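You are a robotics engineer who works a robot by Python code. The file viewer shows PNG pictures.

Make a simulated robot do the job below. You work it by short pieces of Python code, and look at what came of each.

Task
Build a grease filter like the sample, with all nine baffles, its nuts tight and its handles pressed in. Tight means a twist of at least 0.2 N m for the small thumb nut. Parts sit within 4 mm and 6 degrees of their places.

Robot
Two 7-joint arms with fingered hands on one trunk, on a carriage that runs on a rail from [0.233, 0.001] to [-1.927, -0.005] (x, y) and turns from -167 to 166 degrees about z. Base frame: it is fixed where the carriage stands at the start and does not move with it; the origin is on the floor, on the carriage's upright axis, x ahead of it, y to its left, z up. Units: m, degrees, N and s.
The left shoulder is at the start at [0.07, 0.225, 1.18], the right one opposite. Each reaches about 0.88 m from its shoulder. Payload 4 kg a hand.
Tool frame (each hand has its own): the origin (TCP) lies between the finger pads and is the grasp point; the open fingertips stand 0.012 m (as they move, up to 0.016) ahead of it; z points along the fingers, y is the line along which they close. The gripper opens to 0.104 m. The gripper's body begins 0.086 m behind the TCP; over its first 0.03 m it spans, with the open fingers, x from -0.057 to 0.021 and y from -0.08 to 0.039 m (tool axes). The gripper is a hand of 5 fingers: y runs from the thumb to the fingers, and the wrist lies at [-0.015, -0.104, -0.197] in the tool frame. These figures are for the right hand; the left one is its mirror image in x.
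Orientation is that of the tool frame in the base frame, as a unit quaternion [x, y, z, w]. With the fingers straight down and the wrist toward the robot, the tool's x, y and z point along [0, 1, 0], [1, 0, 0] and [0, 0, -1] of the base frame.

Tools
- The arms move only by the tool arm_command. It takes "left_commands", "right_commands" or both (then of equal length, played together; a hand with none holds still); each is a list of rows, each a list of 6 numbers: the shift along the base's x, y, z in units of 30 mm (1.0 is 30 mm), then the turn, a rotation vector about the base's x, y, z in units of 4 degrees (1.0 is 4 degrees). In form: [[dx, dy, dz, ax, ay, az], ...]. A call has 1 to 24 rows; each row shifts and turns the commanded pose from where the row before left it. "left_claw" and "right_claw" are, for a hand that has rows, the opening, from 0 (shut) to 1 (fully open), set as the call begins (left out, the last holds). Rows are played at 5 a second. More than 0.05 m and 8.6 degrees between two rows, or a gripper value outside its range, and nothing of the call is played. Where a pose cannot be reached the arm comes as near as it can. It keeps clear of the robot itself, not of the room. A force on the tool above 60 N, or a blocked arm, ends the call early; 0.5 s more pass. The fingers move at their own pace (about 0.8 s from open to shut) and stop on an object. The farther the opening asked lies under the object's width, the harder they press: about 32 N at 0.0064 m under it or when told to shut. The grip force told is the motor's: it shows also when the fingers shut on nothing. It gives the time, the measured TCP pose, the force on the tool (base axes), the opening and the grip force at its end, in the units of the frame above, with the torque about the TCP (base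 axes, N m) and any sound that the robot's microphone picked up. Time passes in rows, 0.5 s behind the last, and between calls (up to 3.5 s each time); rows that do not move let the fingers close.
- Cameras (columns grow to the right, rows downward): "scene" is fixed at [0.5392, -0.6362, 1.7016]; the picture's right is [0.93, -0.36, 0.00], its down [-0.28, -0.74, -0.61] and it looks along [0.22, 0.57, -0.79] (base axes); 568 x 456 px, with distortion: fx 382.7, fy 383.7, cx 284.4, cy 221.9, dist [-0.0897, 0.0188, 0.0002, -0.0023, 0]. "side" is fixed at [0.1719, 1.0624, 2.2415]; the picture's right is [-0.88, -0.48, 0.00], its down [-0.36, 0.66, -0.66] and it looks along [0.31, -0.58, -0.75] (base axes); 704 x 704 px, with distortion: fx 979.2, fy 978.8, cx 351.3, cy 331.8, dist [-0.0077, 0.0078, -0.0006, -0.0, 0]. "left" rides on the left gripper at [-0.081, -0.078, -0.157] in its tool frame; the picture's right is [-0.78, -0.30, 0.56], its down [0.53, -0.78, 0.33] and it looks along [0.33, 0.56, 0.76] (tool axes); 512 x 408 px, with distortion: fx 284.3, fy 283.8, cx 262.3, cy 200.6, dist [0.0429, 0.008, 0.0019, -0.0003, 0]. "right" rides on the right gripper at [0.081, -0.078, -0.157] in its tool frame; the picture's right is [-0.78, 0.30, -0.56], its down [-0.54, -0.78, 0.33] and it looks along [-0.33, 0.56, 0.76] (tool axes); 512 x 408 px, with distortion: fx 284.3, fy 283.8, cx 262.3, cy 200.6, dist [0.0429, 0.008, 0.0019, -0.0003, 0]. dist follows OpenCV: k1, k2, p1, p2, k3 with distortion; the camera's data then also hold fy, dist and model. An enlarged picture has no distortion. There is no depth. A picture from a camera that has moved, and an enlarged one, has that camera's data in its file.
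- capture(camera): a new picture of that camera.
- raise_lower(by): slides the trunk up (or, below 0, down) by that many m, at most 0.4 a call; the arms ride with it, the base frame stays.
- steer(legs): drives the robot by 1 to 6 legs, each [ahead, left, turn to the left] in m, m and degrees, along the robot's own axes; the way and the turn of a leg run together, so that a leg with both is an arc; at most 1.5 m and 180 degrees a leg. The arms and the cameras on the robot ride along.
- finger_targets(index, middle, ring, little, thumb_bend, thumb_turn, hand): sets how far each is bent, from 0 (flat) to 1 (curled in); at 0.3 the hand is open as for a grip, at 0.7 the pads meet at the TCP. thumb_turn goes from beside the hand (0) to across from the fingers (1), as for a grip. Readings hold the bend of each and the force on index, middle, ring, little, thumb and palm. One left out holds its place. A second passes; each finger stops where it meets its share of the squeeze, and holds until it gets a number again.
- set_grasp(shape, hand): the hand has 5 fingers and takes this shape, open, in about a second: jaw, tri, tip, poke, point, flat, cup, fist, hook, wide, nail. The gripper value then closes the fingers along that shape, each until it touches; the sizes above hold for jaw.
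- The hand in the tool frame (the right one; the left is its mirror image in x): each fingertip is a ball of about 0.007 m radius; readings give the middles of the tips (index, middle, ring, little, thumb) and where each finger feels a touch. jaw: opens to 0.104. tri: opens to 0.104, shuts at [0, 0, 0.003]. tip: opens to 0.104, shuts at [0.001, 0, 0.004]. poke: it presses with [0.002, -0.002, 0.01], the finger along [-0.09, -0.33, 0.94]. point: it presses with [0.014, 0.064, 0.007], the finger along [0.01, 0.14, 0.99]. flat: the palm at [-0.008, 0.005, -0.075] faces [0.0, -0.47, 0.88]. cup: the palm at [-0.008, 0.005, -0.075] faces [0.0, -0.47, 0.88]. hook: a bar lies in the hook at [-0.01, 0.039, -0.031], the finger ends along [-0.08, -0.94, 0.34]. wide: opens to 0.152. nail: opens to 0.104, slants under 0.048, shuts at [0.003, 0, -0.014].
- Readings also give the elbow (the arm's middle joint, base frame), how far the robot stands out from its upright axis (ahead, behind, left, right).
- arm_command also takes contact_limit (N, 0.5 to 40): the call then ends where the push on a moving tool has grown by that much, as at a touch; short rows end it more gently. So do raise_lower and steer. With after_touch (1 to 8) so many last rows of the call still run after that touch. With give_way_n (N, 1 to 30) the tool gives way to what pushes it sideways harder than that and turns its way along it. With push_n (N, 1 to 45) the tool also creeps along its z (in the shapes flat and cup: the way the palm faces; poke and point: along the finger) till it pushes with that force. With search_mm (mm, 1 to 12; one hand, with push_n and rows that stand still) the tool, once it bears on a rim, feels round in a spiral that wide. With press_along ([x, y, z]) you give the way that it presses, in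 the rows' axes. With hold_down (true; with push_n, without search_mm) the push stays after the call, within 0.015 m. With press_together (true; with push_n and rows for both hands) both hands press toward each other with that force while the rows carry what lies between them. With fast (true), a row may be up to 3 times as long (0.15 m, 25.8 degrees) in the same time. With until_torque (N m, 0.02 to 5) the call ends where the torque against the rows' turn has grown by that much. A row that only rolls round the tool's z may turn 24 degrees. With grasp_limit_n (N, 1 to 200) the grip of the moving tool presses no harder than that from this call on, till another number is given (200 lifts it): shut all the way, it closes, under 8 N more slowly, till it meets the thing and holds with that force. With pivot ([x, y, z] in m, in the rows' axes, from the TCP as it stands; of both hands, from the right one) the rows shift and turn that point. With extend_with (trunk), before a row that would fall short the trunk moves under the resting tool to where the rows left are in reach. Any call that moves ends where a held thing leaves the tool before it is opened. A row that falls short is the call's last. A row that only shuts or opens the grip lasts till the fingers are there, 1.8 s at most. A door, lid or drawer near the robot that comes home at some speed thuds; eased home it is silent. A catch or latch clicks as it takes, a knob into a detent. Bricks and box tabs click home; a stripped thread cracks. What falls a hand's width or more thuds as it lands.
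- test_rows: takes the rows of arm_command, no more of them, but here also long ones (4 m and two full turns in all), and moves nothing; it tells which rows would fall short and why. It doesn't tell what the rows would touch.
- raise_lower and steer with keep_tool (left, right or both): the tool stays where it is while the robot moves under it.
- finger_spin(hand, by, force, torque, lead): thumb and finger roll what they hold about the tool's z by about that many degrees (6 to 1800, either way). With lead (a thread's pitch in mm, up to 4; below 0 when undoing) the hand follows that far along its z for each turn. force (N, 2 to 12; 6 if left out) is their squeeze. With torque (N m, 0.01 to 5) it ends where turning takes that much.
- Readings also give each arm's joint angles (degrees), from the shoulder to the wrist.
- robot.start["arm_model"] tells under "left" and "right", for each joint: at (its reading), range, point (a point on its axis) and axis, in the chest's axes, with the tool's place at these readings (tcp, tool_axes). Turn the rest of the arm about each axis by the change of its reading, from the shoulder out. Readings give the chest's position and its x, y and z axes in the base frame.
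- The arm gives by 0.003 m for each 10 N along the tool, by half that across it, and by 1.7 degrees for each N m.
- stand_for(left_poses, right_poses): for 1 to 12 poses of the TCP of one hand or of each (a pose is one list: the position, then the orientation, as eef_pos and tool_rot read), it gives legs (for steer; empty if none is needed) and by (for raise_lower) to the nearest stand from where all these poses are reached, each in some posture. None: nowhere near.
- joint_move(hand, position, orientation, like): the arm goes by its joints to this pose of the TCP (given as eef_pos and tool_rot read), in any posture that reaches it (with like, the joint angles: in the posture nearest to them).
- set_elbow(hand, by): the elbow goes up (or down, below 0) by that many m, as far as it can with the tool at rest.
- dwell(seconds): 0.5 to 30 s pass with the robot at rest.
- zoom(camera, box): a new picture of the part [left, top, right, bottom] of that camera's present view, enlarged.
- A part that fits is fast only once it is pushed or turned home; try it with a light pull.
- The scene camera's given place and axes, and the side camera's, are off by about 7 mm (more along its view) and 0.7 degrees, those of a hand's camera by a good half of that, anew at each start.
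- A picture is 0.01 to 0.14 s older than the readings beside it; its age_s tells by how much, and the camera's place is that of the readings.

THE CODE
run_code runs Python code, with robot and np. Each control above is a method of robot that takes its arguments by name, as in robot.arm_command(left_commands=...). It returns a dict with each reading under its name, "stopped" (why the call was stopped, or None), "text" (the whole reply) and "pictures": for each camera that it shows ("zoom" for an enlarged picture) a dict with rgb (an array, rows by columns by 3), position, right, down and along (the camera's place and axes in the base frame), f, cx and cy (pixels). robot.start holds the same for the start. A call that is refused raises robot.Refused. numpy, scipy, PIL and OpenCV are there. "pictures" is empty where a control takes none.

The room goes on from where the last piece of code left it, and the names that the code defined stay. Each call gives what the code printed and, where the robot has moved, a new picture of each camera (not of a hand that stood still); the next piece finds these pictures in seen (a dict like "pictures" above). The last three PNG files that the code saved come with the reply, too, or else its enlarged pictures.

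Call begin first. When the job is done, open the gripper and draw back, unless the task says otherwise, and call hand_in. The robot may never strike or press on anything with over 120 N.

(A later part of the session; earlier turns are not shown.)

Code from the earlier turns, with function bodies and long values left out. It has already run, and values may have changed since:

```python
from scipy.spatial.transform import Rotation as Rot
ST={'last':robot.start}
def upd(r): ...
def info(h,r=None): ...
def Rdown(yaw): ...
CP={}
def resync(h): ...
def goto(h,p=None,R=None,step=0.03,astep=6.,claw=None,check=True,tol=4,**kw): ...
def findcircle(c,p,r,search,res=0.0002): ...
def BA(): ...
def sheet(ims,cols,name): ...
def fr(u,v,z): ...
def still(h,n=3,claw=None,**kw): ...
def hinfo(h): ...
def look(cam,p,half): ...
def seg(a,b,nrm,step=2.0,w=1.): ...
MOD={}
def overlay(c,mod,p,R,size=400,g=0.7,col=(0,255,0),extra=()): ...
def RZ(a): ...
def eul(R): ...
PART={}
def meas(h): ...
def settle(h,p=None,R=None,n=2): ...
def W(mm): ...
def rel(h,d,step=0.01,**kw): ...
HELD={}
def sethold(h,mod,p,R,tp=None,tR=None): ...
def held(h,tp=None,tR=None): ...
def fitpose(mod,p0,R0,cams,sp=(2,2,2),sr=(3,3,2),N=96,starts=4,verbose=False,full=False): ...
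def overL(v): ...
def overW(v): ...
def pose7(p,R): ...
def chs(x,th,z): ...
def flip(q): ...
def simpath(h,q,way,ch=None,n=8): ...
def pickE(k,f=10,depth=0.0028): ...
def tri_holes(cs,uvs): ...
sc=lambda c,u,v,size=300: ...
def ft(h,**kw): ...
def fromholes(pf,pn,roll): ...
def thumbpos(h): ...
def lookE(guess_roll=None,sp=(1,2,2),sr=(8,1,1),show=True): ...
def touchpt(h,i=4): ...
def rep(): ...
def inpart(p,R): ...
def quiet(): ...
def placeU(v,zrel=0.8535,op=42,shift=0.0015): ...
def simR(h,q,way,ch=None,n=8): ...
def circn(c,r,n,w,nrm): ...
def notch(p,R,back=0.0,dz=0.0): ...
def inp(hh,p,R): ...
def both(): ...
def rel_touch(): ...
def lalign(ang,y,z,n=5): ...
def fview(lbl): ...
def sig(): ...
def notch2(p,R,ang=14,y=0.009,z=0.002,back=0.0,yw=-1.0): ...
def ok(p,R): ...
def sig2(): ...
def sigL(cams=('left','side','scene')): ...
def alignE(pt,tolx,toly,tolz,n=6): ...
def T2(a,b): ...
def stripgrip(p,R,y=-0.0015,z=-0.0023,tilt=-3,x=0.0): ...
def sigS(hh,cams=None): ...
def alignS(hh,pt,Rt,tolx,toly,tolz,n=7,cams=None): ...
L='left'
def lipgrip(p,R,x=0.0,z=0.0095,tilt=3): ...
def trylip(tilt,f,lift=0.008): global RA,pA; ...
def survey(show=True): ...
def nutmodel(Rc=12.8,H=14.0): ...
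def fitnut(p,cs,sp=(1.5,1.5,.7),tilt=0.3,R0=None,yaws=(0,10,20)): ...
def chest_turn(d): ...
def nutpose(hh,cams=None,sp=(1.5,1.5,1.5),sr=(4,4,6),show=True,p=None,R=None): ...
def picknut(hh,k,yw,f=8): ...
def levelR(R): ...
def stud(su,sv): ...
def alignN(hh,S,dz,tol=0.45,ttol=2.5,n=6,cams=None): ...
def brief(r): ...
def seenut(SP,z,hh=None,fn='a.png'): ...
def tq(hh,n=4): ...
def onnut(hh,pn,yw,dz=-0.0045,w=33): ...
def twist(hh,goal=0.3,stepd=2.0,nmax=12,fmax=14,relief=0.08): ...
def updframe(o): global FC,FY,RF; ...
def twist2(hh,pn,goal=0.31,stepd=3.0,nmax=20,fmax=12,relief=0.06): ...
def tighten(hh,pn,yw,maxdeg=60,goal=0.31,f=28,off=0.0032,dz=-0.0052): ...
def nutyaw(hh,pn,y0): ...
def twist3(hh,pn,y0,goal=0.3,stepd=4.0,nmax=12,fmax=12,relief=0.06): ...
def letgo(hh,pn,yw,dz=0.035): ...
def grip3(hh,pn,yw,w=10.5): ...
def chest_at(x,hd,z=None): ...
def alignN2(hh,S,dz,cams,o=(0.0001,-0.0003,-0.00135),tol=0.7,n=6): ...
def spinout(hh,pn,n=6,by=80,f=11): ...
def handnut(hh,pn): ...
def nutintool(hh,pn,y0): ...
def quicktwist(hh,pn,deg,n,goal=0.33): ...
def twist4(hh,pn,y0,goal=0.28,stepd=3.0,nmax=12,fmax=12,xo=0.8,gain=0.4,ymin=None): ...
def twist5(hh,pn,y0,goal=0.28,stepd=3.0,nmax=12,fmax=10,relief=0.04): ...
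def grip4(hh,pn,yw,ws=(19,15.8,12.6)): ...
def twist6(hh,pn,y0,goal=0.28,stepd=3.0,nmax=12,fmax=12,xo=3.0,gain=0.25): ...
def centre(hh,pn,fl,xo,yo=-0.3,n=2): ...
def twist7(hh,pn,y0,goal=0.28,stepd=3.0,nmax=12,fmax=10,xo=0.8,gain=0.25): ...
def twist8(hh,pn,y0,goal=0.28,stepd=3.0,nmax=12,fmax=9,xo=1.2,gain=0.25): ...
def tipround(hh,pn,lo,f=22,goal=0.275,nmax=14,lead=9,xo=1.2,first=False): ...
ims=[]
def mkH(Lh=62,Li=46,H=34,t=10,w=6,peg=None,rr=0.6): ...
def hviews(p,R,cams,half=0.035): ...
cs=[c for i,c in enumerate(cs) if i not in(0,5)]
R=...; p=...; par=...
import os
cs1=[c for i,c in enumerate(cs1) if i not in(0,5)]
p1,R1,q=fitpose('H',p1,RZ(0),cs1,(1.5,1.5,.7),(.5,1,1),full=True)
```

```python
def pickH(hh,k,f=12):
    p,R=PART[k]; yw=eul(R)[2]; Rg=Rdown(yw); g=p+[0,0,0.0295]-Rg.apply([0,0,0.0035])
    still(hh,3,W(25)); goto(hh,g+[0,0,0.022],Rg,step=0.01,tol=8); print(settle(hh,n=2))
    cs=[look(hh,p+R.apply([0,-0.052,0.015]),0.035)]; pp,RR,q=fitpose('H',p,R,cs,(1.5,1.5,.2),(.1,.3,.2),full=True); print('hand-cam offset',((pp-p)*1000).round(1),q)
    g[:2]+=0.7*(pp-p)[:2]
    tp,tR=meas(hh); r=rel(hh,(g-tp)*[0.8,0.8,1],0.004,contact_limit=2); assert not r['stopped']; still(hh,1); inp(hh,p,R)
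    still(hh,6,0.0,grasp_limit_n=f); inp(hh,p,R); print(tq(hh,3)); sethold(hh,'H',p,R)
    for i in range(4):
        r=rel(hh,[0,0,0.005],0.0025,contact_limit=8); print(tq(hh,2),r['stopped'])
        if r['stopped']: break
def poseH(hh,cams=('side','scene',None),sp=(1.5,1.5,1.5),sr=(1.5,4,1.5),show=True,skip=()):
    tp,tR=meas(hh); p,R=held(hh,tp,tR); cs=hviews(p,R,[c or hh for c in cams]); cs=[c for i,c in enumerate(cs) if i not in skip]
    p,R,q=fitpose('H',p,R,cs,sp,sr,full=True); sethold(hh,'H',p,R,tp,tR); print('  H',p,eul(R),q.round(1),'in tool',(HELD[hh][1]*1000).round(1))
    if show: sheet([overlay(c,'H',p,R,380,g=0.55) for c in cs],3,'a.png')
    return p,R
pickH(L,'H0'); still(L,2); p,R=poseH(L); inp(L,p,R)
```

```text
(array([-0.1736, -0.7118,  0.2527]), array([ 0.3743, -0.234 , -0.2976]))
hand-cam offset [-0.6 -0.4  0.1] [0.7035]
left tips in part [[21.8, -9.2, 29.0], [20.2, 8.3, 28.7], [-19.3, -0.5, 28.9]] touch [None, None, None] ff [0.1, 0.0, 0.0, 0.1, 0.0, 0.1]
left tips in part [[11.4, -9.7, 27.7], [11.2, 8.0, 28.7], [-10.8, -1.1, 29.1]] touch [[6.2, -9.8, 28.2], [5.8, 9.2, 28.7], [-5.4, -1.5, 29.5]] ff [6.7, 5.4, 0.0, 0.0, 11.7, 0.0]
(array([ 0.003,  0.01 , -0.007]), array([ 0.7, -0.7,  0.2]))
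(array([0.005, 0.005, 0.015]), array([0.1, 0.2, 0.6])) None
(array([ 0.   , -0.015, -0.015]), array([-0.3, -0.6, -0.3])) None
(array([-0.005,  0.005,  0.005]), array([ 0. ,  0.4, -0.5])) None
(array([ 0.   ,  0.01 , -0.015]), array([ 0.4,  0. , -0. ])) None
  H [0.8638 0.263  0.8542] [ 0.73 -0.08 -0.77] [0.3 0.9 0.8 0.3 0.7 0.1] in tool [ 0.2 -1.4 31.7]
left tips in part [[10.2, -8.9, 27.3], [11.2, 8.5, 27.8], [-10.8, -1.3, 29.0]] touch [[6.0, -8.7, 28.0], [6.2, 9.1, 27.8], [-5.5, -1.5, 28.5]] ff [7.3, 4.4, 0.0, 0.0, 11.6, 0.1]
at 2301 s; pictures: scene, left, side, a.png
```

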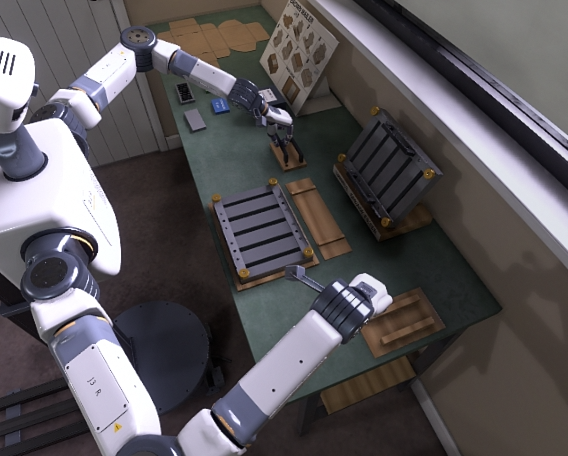

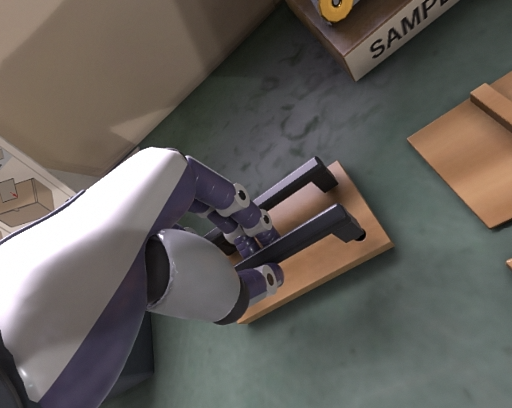

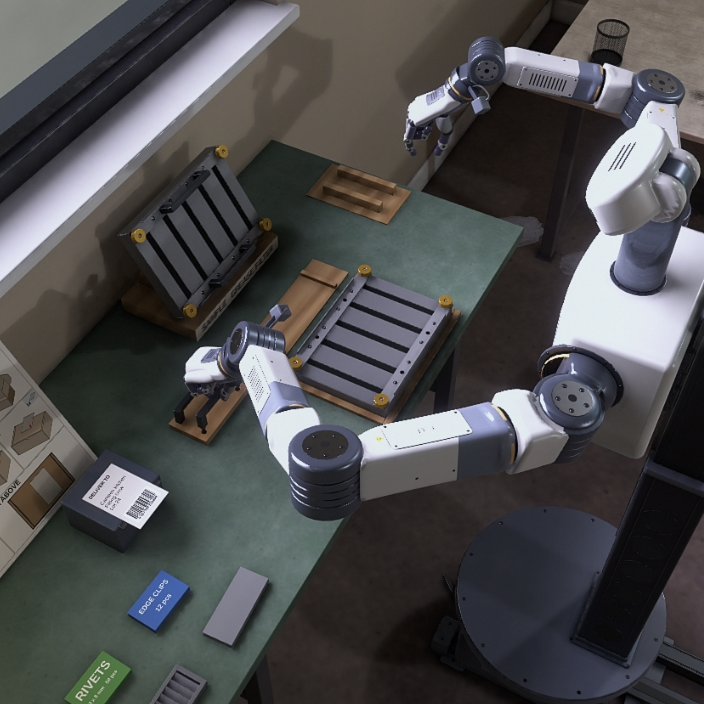

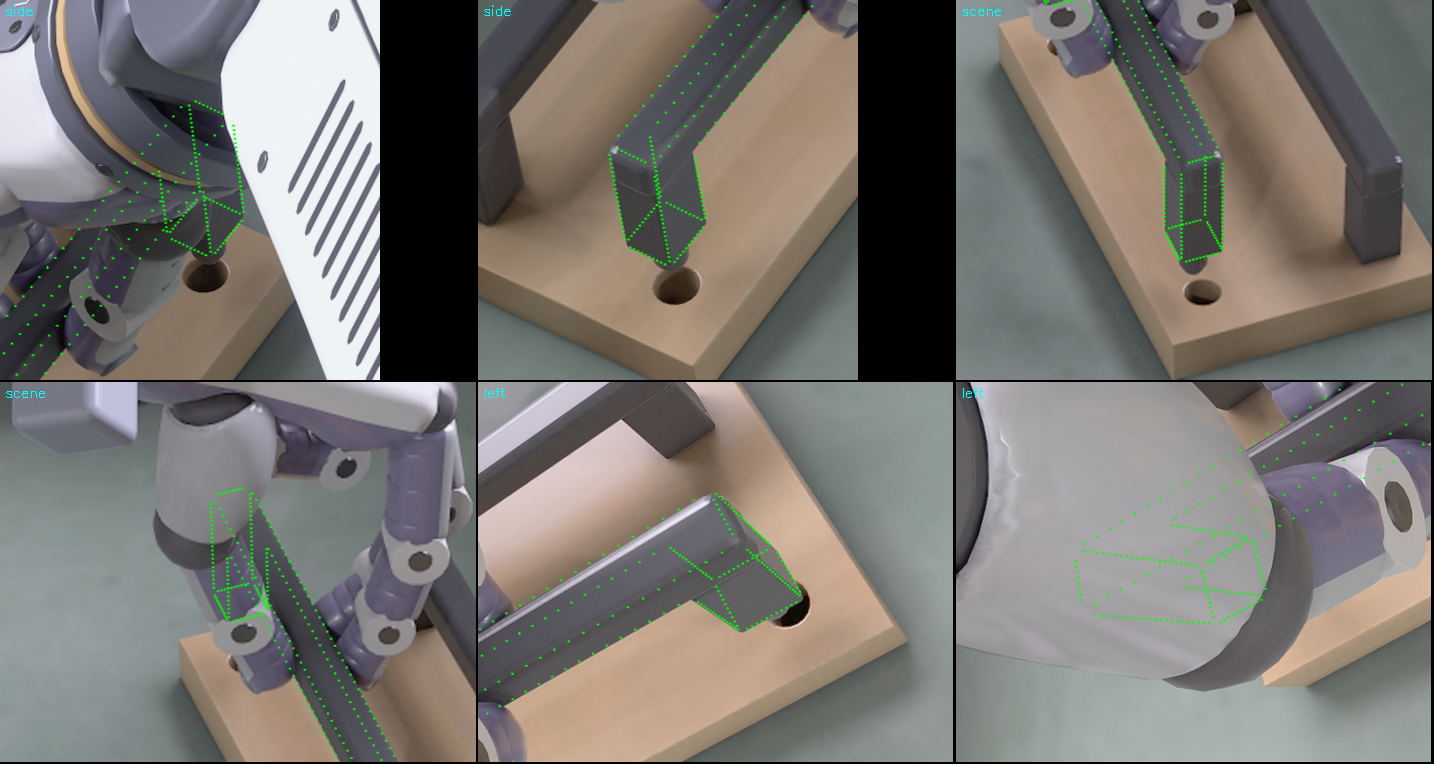

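```python
rel(L,[0,0,0.055],0.012,tol=8); still(L,2)
def holes(u,cams=('side','scene')):
    out=[]
    for sv in(-1,1):
        p=fr(u,sv*0.054,0.8553); es=[]; s=''
        for cam in cams:
            c=look(cam,p,0.016)
            if c is None: continue
            o=findcircle(c,p,0.0041,0.003,0.00012)
            if o and o[1]>0.5: s+=' %s(%.1f,%.1f|%.1f)'%(cam[:2],*((o[0]-p)[:2]*1000),o[1]); es.append(o[0])
        print(sv,s); out.append(np.mean(es,0) if es else p)
    a,b=out; ctr=(a+b)/2; yaw=np.degrees(np.arctan2(-(b-a)[0],(b-a)[1])); print('ctr',ctr,'yaw %.2f'%yaw,'span %.1f'%(np.linalg.norm(b-a)*1000)); return ctr,yaw
HF=holes(0.088); HN=holes(-0.088)
p,R=poseH(L)
cs=[look(k,p+R.apply([0,s*0.054,-0.004]),0.016) for k,s in(('side',1),('scene',-1))]+[look(k,fr(0.088,s*0.054,0.8553),0.016) for k,s in(('side',1),('scene',-1))]
sheet([overlay(c,'H',p,R,380,g=0.55) for c in cs],4,'b.png')
```

```text
-1  si(0.3,-0.1|1.3) sc(0.4,-0.3|1.3)
1  si(0.7,-0.2|1.3) sc(0.8,-0.3|1.3)
ctr [ 0.7907 -0.0072  0.8553] yaw -0.11 span 107.9
-1  si(-0.9,-0.7|1.3) sc(-0.8,-0.8|1.3)
1  si(-0.6,-0.7|1.3) sc(-0.5,-0.9|1.3)
ctr [ 0.6134 -0.0081  0.8553] yaw 0.01 span 107.9
  H [0.8647 0.2617 0.91  ] [-0.18 -0.35 -0.98] [0.3 0.8 0.7 0.2 0.7 0.1] in tool [-0.1 -1.7 32.1]
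at 2303 s; pictures: scene, left, side, a.png, b.png
```

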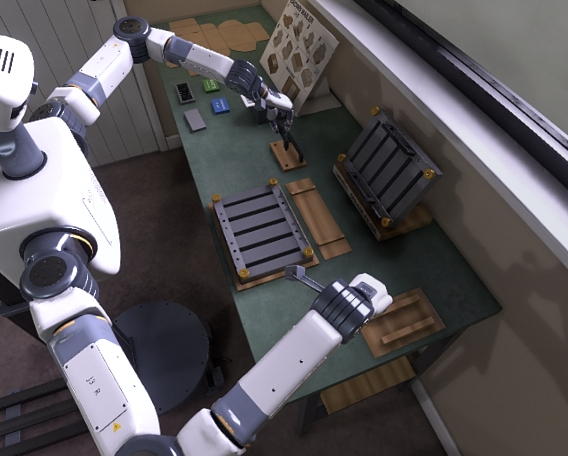

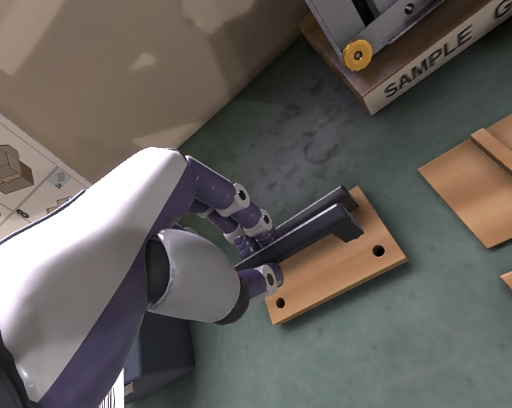

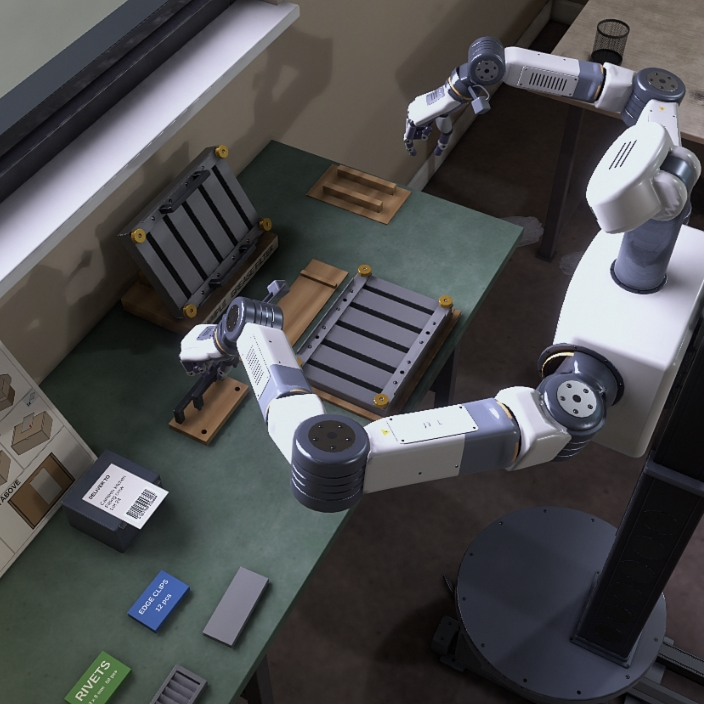

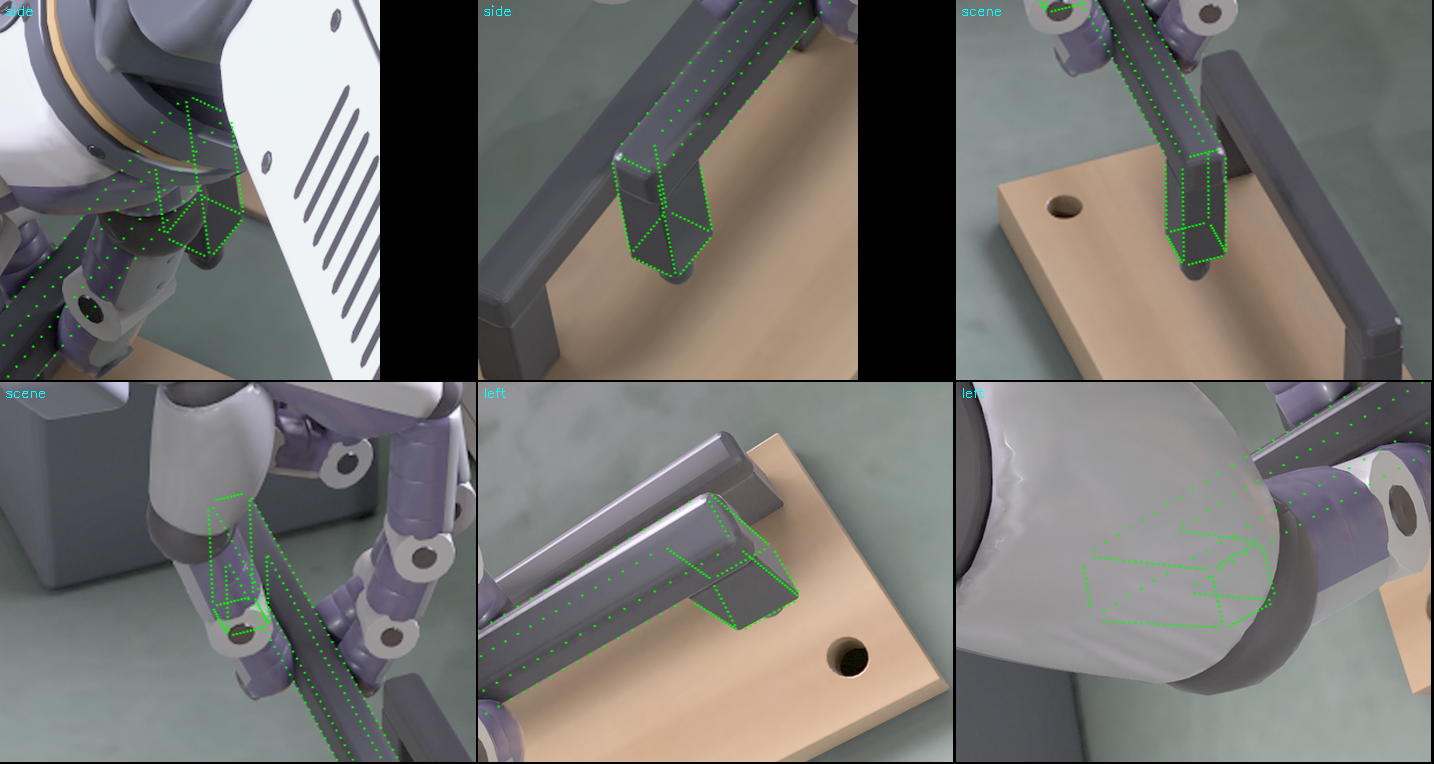

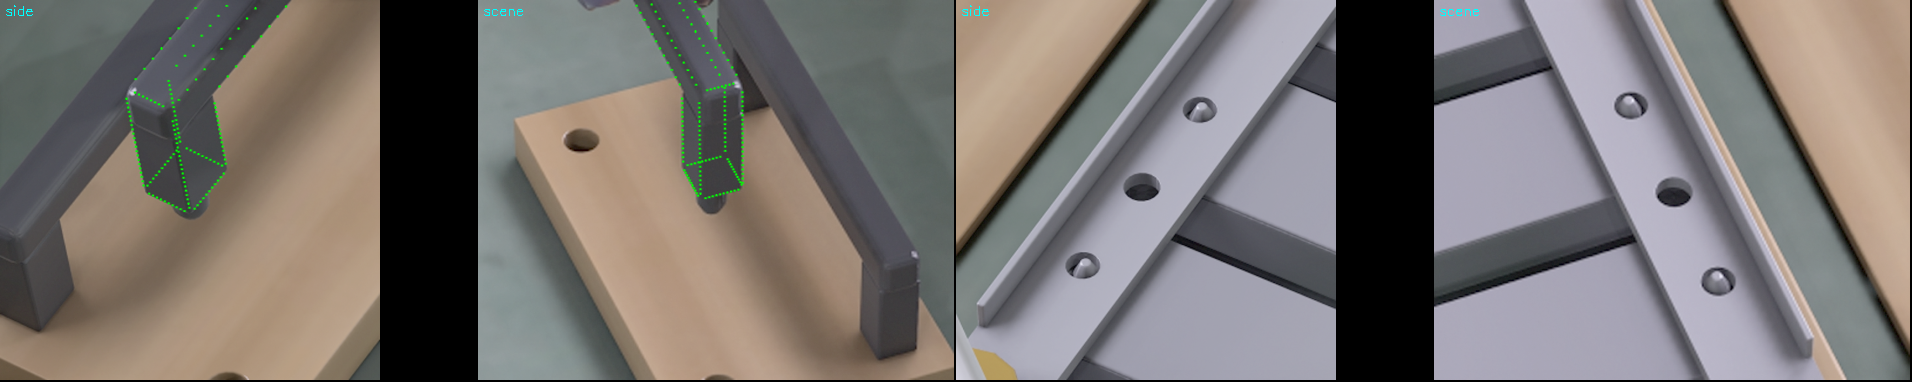

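```python
def moveH(hh,pt,Rt,step=0.01,astep=2,**kw):
    tp,tR=meas(hh); p,R=held(hh,tp,tR); dR=Rt*R.inv()
    return goto(hh,CP[hh][0]+(pt+dR.apply(tp-p)-tp),dR*CP[hh][1],step=step,astep=astep,tol=8,**kw)
def pegerr(p,R,pt,Rt): return np.array([(p+R.apply([0,s*0.054,-0.009])-pt-Rt.apply([0,s*0.054,-0.009]))*1000 for s in(-1,1)])
def alignH(hh,pt,Rt,tol=0.55,n=7,skip=(5,)):
    for i in range(n):
        p,R=poseH(hh,sp=(1.2,1.2,1.2),sr=(1,2,1),show=False,skip=skip); e=pegerr(p,R,pt,Rt); print('   peg err',e.round(1).tolist())
        if np.abs(e[:,:2]).max()<tol and abs(e[0,2]-e[1,2])<1.2 and abs(e[:,2].mean())<1.5 and abs(eul(R)[1])<1.5: return p,R
        g=1.0 if np.abs(e).max()>2.5 else 0.7
        dR=Rot.from_rotvec(g*(Rt*R.inv()).as_rotvec()); piv=p+R.apply([0,0,-0.009]); tgt=piv-g*e.mean(0)/1000
        goto(hh,tgt+dR.apply(CP[hh][0]-piv),dR*CP[hh][1],step=0.005,astep=1.5,check=False,tol=8); still(hh,2)
    print('not converged'); return p,R
pt,Rt=HF[0],RZ(HF[1])
moveH(L,np.array([0.80,0.10,0.91]),Rt,0.02); moveH(L,pt+[0,0,0.045],Rt,0.02); moveH(L,pt+[0,0,0.022],Rt,0.008); still(L,2); info(L)
p,R=alignH(L,pt+[0,0,0.016],Rt); p,R=poseH(L,skip=(5,)); print(pegerr(p,R,pt+[0,0,0.016],Rt).round(1))
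```

```text
left t 2308.0 pos [ 0.7912 -0.0066  0.9102] F [-0.3, 1.0, -0.2] T [-0.01, 0.03, 0.03] w 0.0058 gf 12.5 J [100.5, 16.2, -107.9, 99.8, -120.8, 72.2, -87.4] stop None
  H [ 0.7899 -0.0061  0.881 ] [ 1.89 -0.17 -0.17] [0.1 0.1 0.8 0.2 0.8] in tool [ 0.1 -2.  30.5]
   peg err [[-0.9, 1.4, 8.0], [-0.8, 1.3, 11.5]]
  H [ 0.79   -0.007   0.8724] [ 0.6   0.46 -0.27] [0.1 0.1 0.8 0.2 0.7] in tool [ 0.6 -1.8 29.5]
   peg err [[-0.9, 0.2, 0.6], [-0.6, 0.2, 1.7]]
  H [ 0.7908 -0.0065  0.8707] [ 1.46 -1.1  -0.28] [0.1 0.1 0.7 0.2 0.6] in tool [ 0.8 -2.1 30.9]
   peg err [[0.2, 1.0, -1.9], [0.4, 0.9, 0.8]]
  H [ 0.7913 -0.0073  0.8715] [ 0.64 -0.52  0.7 ] [0.1 0.  0.7 0.1 0.6] in tool [ 0.2 -2.  29.1]
   peg err [[1.4, -0.0, -0.4], [-0.1, -0.1, 0.8]]
  H [ 0.7896 -0.0079  0.8681] [-4.6   5.01  0.59] [0.1 0.  0.7 0.2 0.7] in tool [ 0.2 -2.5 32.3]
   peg err [[-0.9, -1.3, 1.2], [-3.0, -1.7, -7.5]]
  H [ 0.7906 -0.0079  0.8756] [ 3.21 -3.28  0.68] [0.1 0.1 0.8 0.2 0.6] in tool [ 0.  -3.9 28.5]
   peg err [[1.3, -0.1, 1.3], [-0.5, -0.3, 7.3]]
  H [ 0.7906 -0.0059  0.872 ] [3.65 0.34 0.92] [0.1 0.  0.7 0.2 0.6] in tool [ 1.3 -2.6 27.6]
   peg err [[0.8, 2.0, -2.7], [-1.1, 1.7, 4.2]]
not converged
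  H [ 0.7911 -0.0078  0.8693] [-1.68  1.37 -0.58] [0.1 0.  0.7 0.1 0.7] in tool [ 1.1 -2.5 29.3]
[[-0.2 -0.8 -0.4]
 [ 0.6 -0.9 -3.6]]
at 2318 s; pictures: scene, left, side, a.png
```

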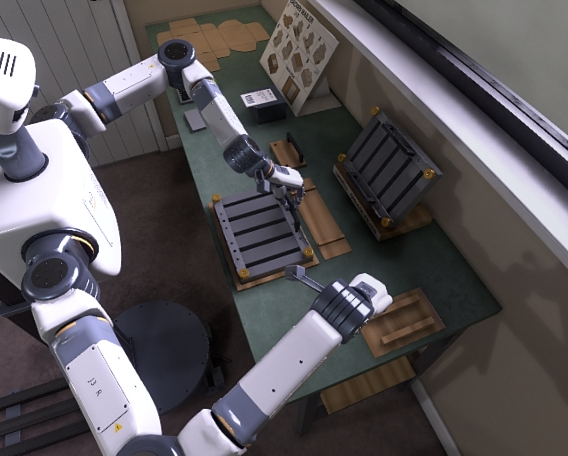

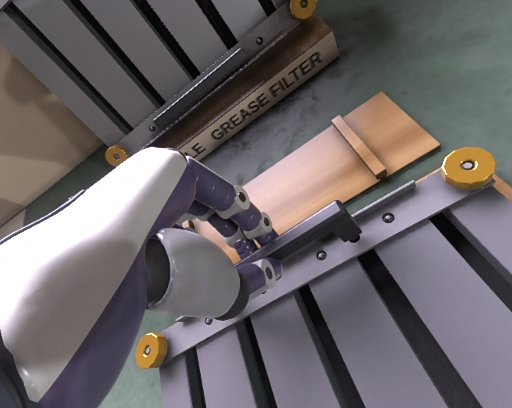

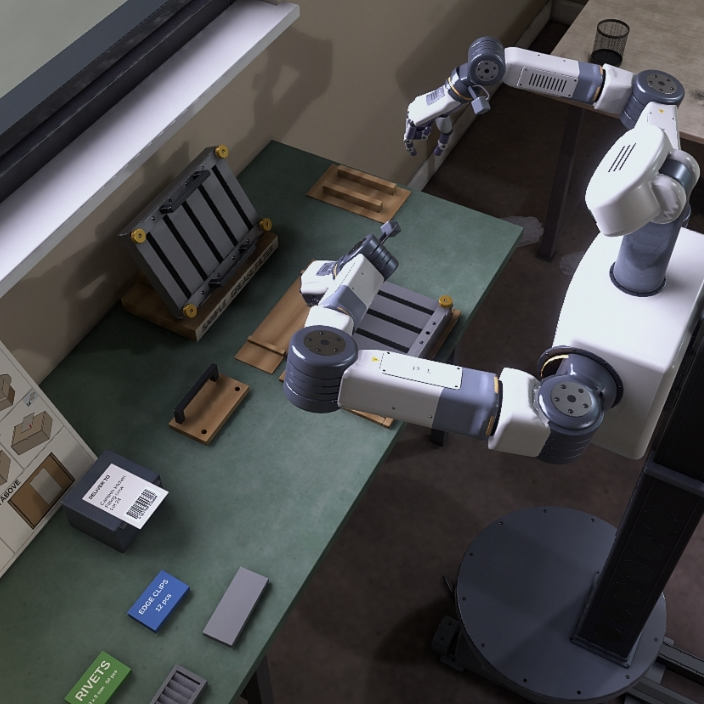

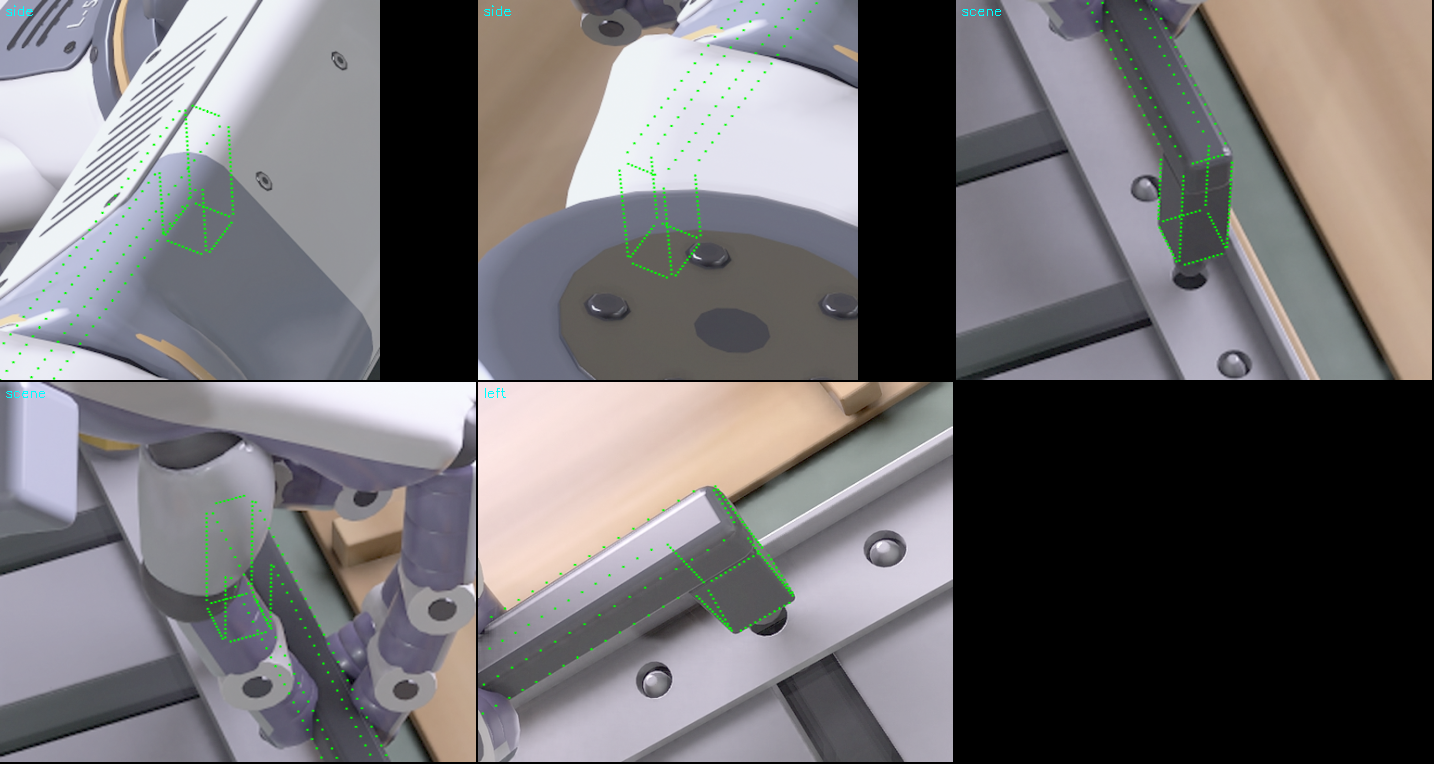

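```python
print(ST['last']['left_elbow']); rel(L,[0,0,0.02],0.008,tol=8); goto(L,None,Rdown(0.9),astep=1.5,tol=8)
r=upd(robot.set_elbow(hand=L,by=-0.12)); print(r['left_elbow'],r['stopped']); info(L); resync(L); still(L,2)
tp,tR=meas(L); HELD[L]=('H',np.array([-0.0001,-0.0017,0.0321]),Rdown(0).inv()*RZ(-0.9)); p,R=poseH(L,skip=(5,),sp=(1.5,1.5,1.5),sr=(2,3,1.5))
```

```text
[0.611, 0.3361, 1.1778]
[0.6097, 0.3184, 1.0786] None
left t 2322.1 pos [ 0.7926 -0.0052  0.9181] F [0.3, 0.0, -0.6] T [-0.01, 0.0, -0.01] w 0.0023 gf 11.9 J [78.4, 18.3, -80.5, 100.1, -136.4, 90.6, -102.2] stop None
  H [ 0.7906 -0.0055  0.8874] [0.78 3.17 2.9 ] [0.4 0.7 0.7 0.2 0.7] in tool [ 0.1 -2.4 30.9]
at 2323 s; pictures: scene, left, side, a.png
```

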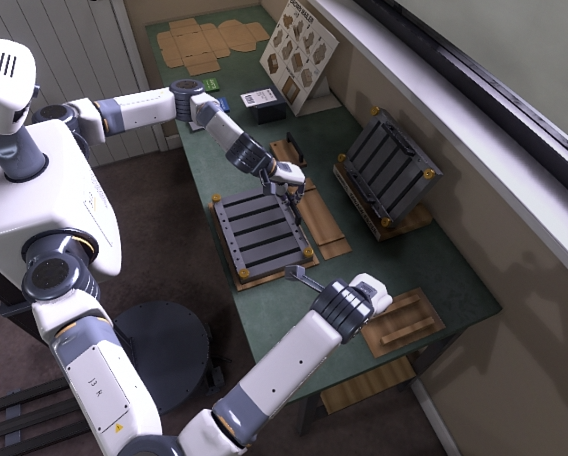

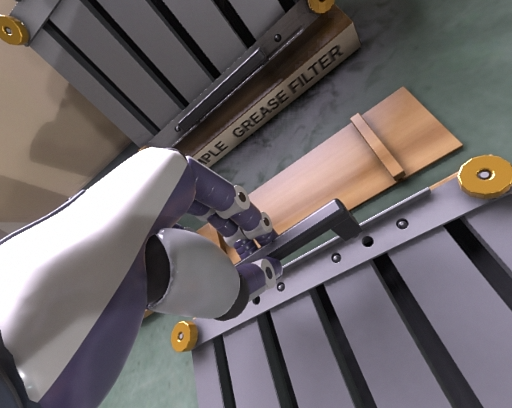

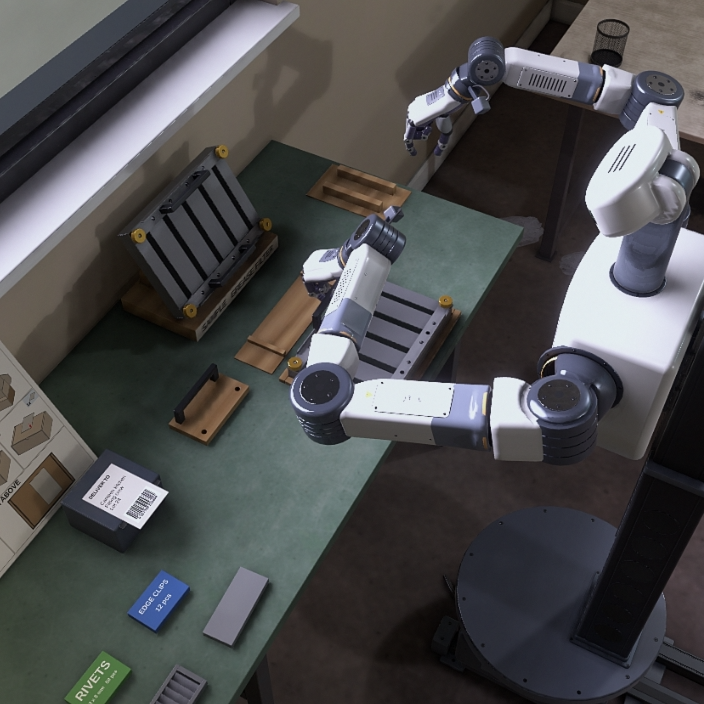

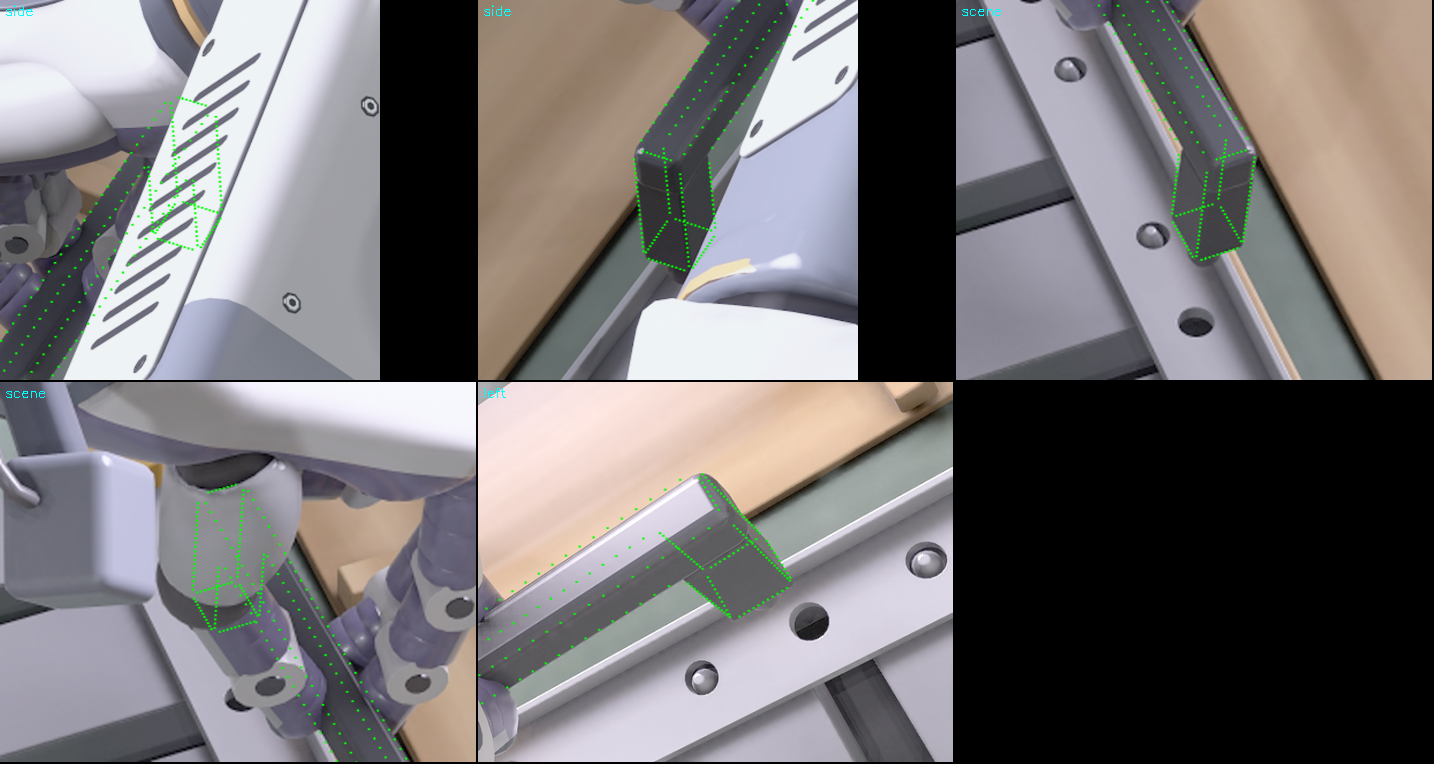

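```python
inp(L,p,R); hinfo(L)
r=upd(robot.set_elbow(hand=L,by=-0.05)); print(r['left_elbow'],r['stopped']); resync(L); still(L,2)
p,R=poseH(L,skip=(0,3,5),sp=(1.5,1.5,1.5),sr=(2,3,1.5)); inp(L,p,R); hinfo(L)
sheet([overlay(look(k,p+[0,0,0.03],0.04),'H',p,R,450,g=0.55) for k in('side','scene',L)],3,'b.png')
```

```text
left tips in part [[7.4, -8.0, 26.9], [8.3, 9.5, 28.7], [-6.8, -0.9, 27.5]] touch [[7.1, -9.2, 27.5], [5.8, 9.5, 27.4], [-5.4, -1.8, 28.1]] ff [6.1, 4.7, 0.1, 0.0, 10.6, 0.0]
tri w 0.0023 gf 12.6 bend [0.7, 0.7, 1.0, 1.0, 0.69, 1.0] ff [6.1, 4.7, 0.1, 0.0, 10.6, 0.0] tips [[-7.9, 6.7, 4.6], [9.6, 7.1, 2.6], [26.0, -4.4, -64.3], [35.9, -5.5, -71.0], [-1.3, -7.6, 3.1]]
[0.6032, 0.302, 1.0249] None
  H [ 0.7907 -0.0055  0.8872] [0.95 3.45 3.09] [0.8 0.8 0.7] in tool [ 0.1 -2.6 31. ]
left tips in part [[7.3, -8.0, 27.0], [8.3, 9.5, 28.8], [-6.8, -0.8, 27.5]] touch [[6.0, -9.2, 26.8], [6.6, 8.8, 27.5], [-5.6, -1.5, 27.8]] ff [6.1, 4.6, 0.0, 0.0, 10.7, 0.0]
tri w 0.0023 gf 12.0 bend [0.7, 0.7, 1.0, 1.0, 0.69, 1.0] ff [6.1, 4.6, 0.0, 0.0, 10.7, 0.0] tips [[-7.9, 6.7, 4.6], [9.6, 7.1, 2.6], [26.0, -4.4, -64.3], [35.9, -5.5, -71.0], [-1.3, -7.6, 3.1]]
at 2324 s; pictures: scene, side, a.png, b.png
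```

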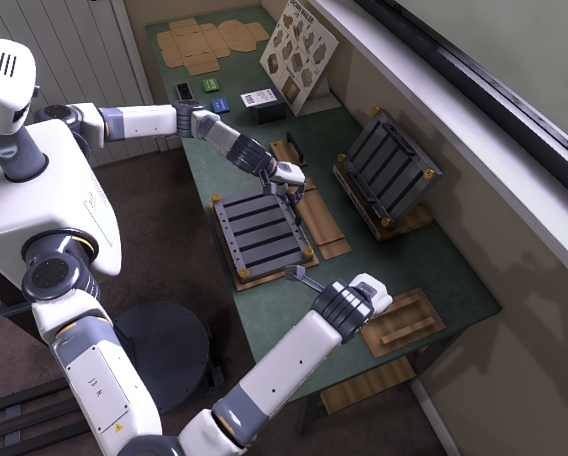

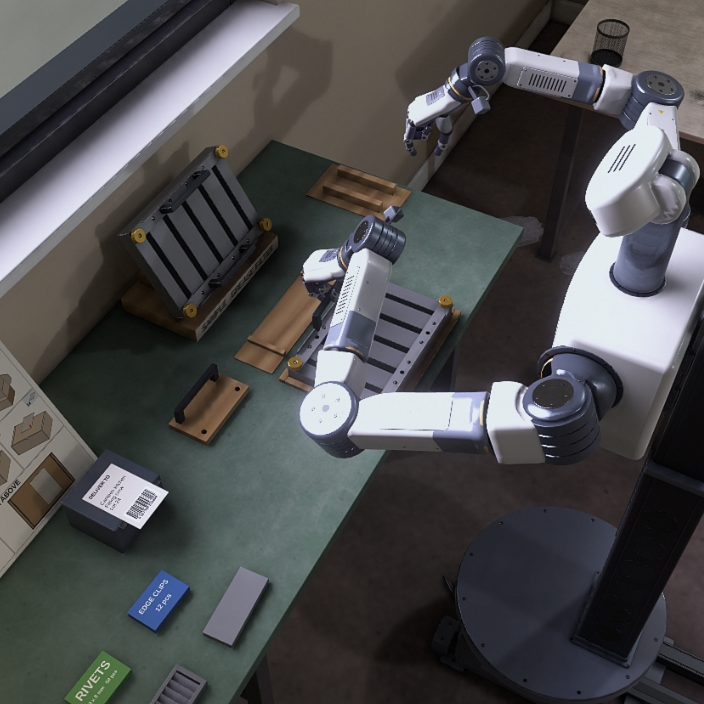

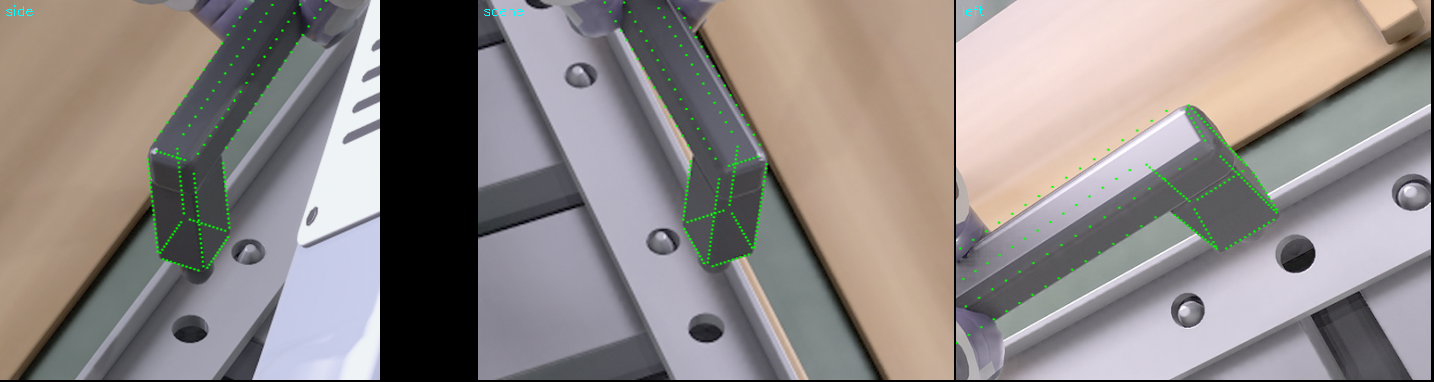

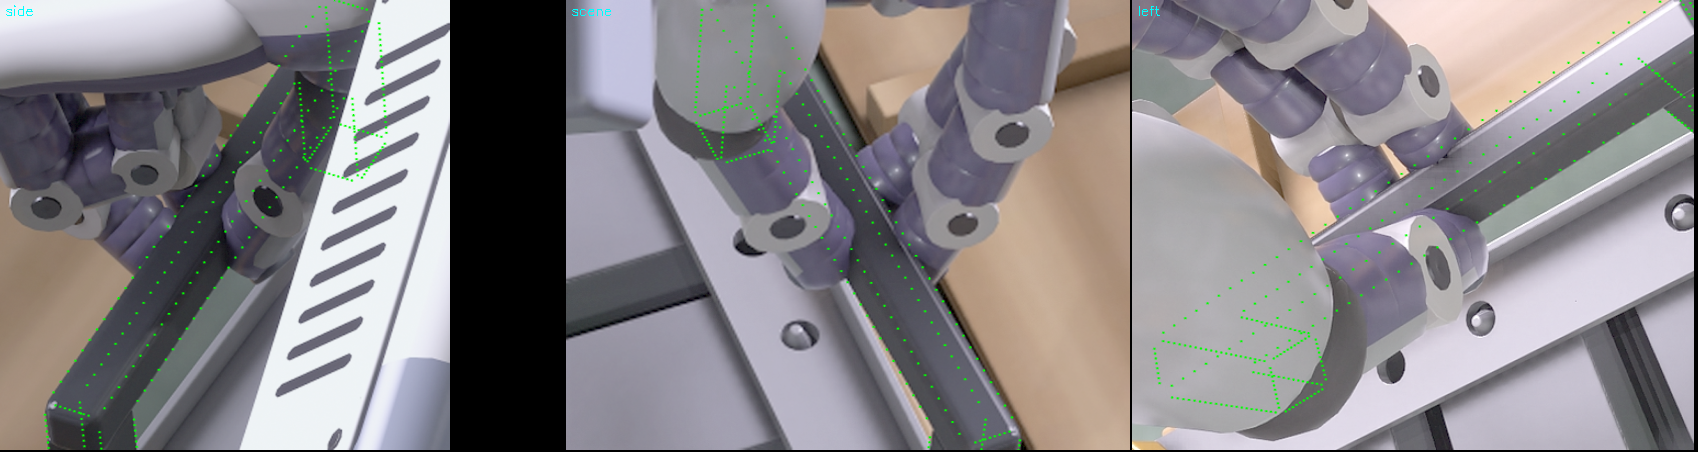

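```python
still(L,5,grasp_limit_n=6); hinfo(L)
p,R=alignH(L,pt+[0,0,0.017],Rt,skip=(0,3,5),n=5); hinfo(L); inp(L,p,R)
p,R=poseH(L,skip=(0,3,5)); print(pegerr(p,R,pt+[0,0,0.017],Rt).round(1))
```

```text
tri w 0.003 gf 6.2 bend [0.69, 0.7, 1.0, 1.0, 0.68, 1.0] ff [3.0, 2.3, 0.1, 0.0, 5.2, 0.0] tips [[-9.6, 7.7, 3.9], [9.6, 7.1, 2.6], [26.0, -4.4, -64.3], [35.9, -5.5, -71.0], [-3.1, -9.2, 2.5]]
  H [ 0.7906 -0.0056  0.8871] [1.75 2.73 4.26] [0.8 0.7 0.7] in tool [-0.2 -2.7 31.1]
   peg err [[3.5, 1.9, 13.2], [-4.6, 1.6, 16.5]]
  H [ 0.7905 -0.0093  0.8726] [-2.25  1.61 -1.  ] [0.8 0.8 0.8] in tool [-0.7 -3.3 31.6]
   peg err [[-1.3, -2.4, 2.4], [0.3, -2.5, -1.8]]
  H [ 0.7911 -0.0061  0.8713] [ 1.4  -1.42 -0.06] [0.8 0.7 0.7] in tool [-0.1 -2.3 32.9]
   peg err [[0.7, 1.3, -2.3], [0.5, 1.2, 0.4]]
  H [ 0.7912 -0.0071  0.8732] [-0.12 -0.29  0.06] [0.8 0.8 0.6] in tool [-0.6 -3.6 31.2]
   peg err [[0.7, 0.1, 1.0], [0.4, 0.1, 0.8]]
  H [ 0.7908 -0.0063  0.8718] [ 0.95 -0.21  0.12] [0.8 0.8 0.7] in tool [-0.2 -3.  31.2]
   peg err [[0.3, 1.1, -1.4], [-0.1, 1.1, 0.4]]
not converged
tri w 0.0031 gf 6.3 bend [0.69, 0.7, 1.0, 1.0, 0.68, 1.0] ff [2.9, 1.8, 0.1, 0.0, 5.0, 0.0] tips [[-9.5, 7.6, 4.0], [10.7, 7.0, 2.6], [26.0, -4.4, -64.3], [35.9, -5.5, -71.0], [-1.8, -8.8, 3.0]]
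left tips in part [[8.9, -10.2, 28.2], [9.2, 10.1, 29.1], [-7.2, -1.6, 28.2]] touch [[7.5, -10.4, 28.3], [6.9, 8.1, 28.5], [-5.7, -2.0, 28.6]] ff [2.9, 1.8, 0.1, 0.0, 5.0, 0.0]
  H [ 0.7907 -0.0076  0.872 ] [-0.6   0.03 -0.13] [0.8 0.7 0.7] in tool [-0.5 -3.1 31.3]
[[ 0.  -0.5  0.2]
 [ 0.1 -0.6 -0.9]]
at 2331 s; pictures: scene, left, side, a.png
```

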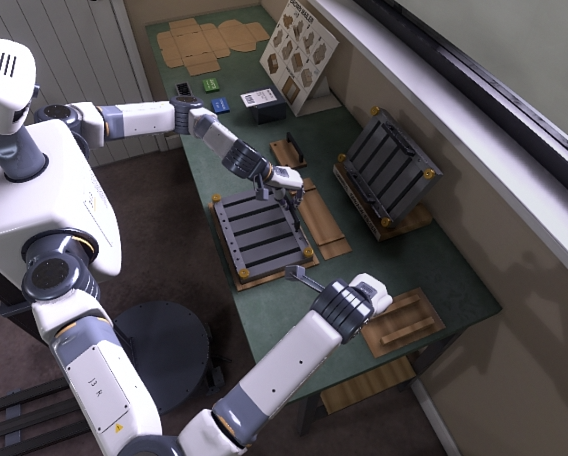

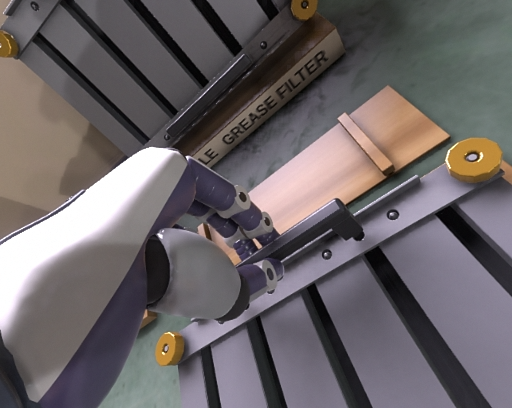

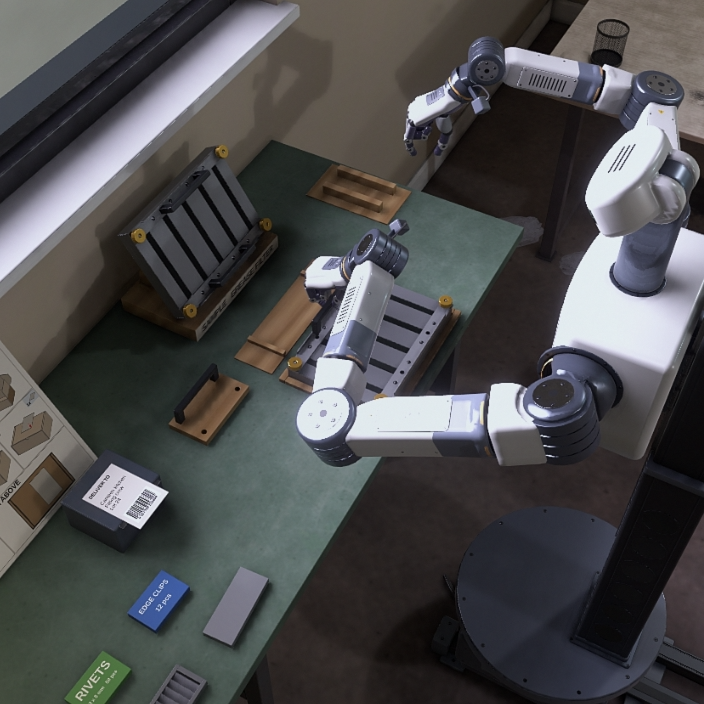

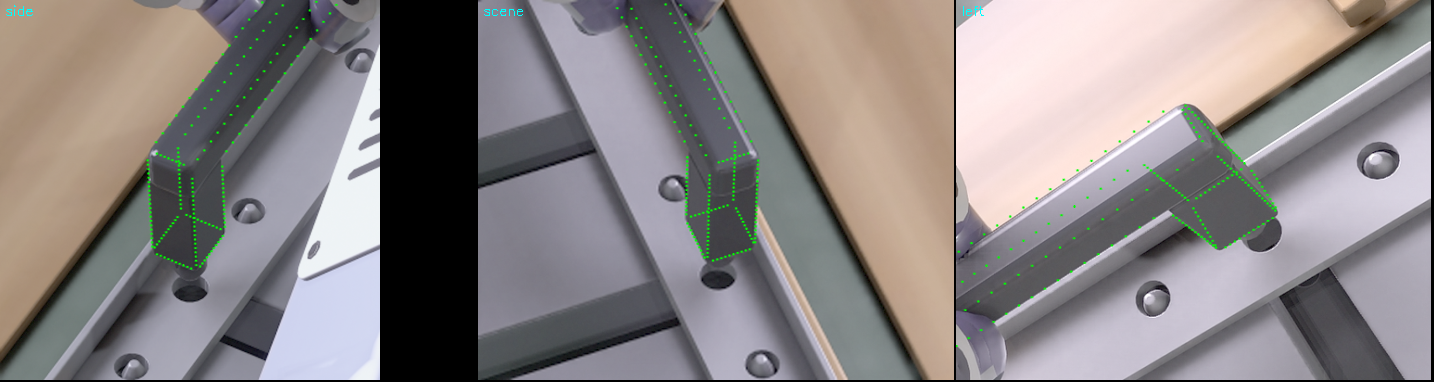

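```python
r=rel(L,[0,0.0002,-0.018],0.0015,contact_limit=3,tol=8); brief(r); still(L,2); info(L)
p,R=poseH(L,skip=(0,3,5),sp=(1,1,2)); print(pegerr(p,R,pt,Rt).round(1)); inp(L,p,R)
```

```text
STOPPED stopped in row 11 (left hand): the force on the tool changed by as much as was asked; the commanded pose now lies on the row's line, as far along as the tool got
time: 2333.2 | left joints allow a turn about the tool's z of: [50.0, -300.0] | stopped in row 11 (left hand): the force on the tool changed by as much as was asked; the commanded pose now lies on the row's line, as far along as the tool got
left t 2333.9 pos [ 0.7918 -0.0042  0.8939] F [-0.8, 3.1, -1.0] T [-0.02, 0.05, -0.02] w 0.0033 gf 5.8 J [68.7, 19.0, -74.7, 102.6, -146.6, 89.7, -108.1] stop None
  H [ 0.7896 -0.0072  0.8623] [-4.86  1.67 -1.8 ] [0.6 0.7 0.7] in tool [-1.8 -3.6 31.4]
[[-2.8 -0.6 11.6]
 [ 0.1 -1.   2.5]]
left tips in part [[8.8, -10.0, 27.5], [8.5, 10.1, 30.4], [-7.9, -0.7, 28.7]] touch [[6.5, -9.6, 27.6], [6.6, 8.5, 29.1], [-6.0, -1.5, 27.9]] ff [3.0, 2.1, 0.0, 0.0, 5.1, 0.0]
at 2334 s; pictures: scene, left, side, a.png
```

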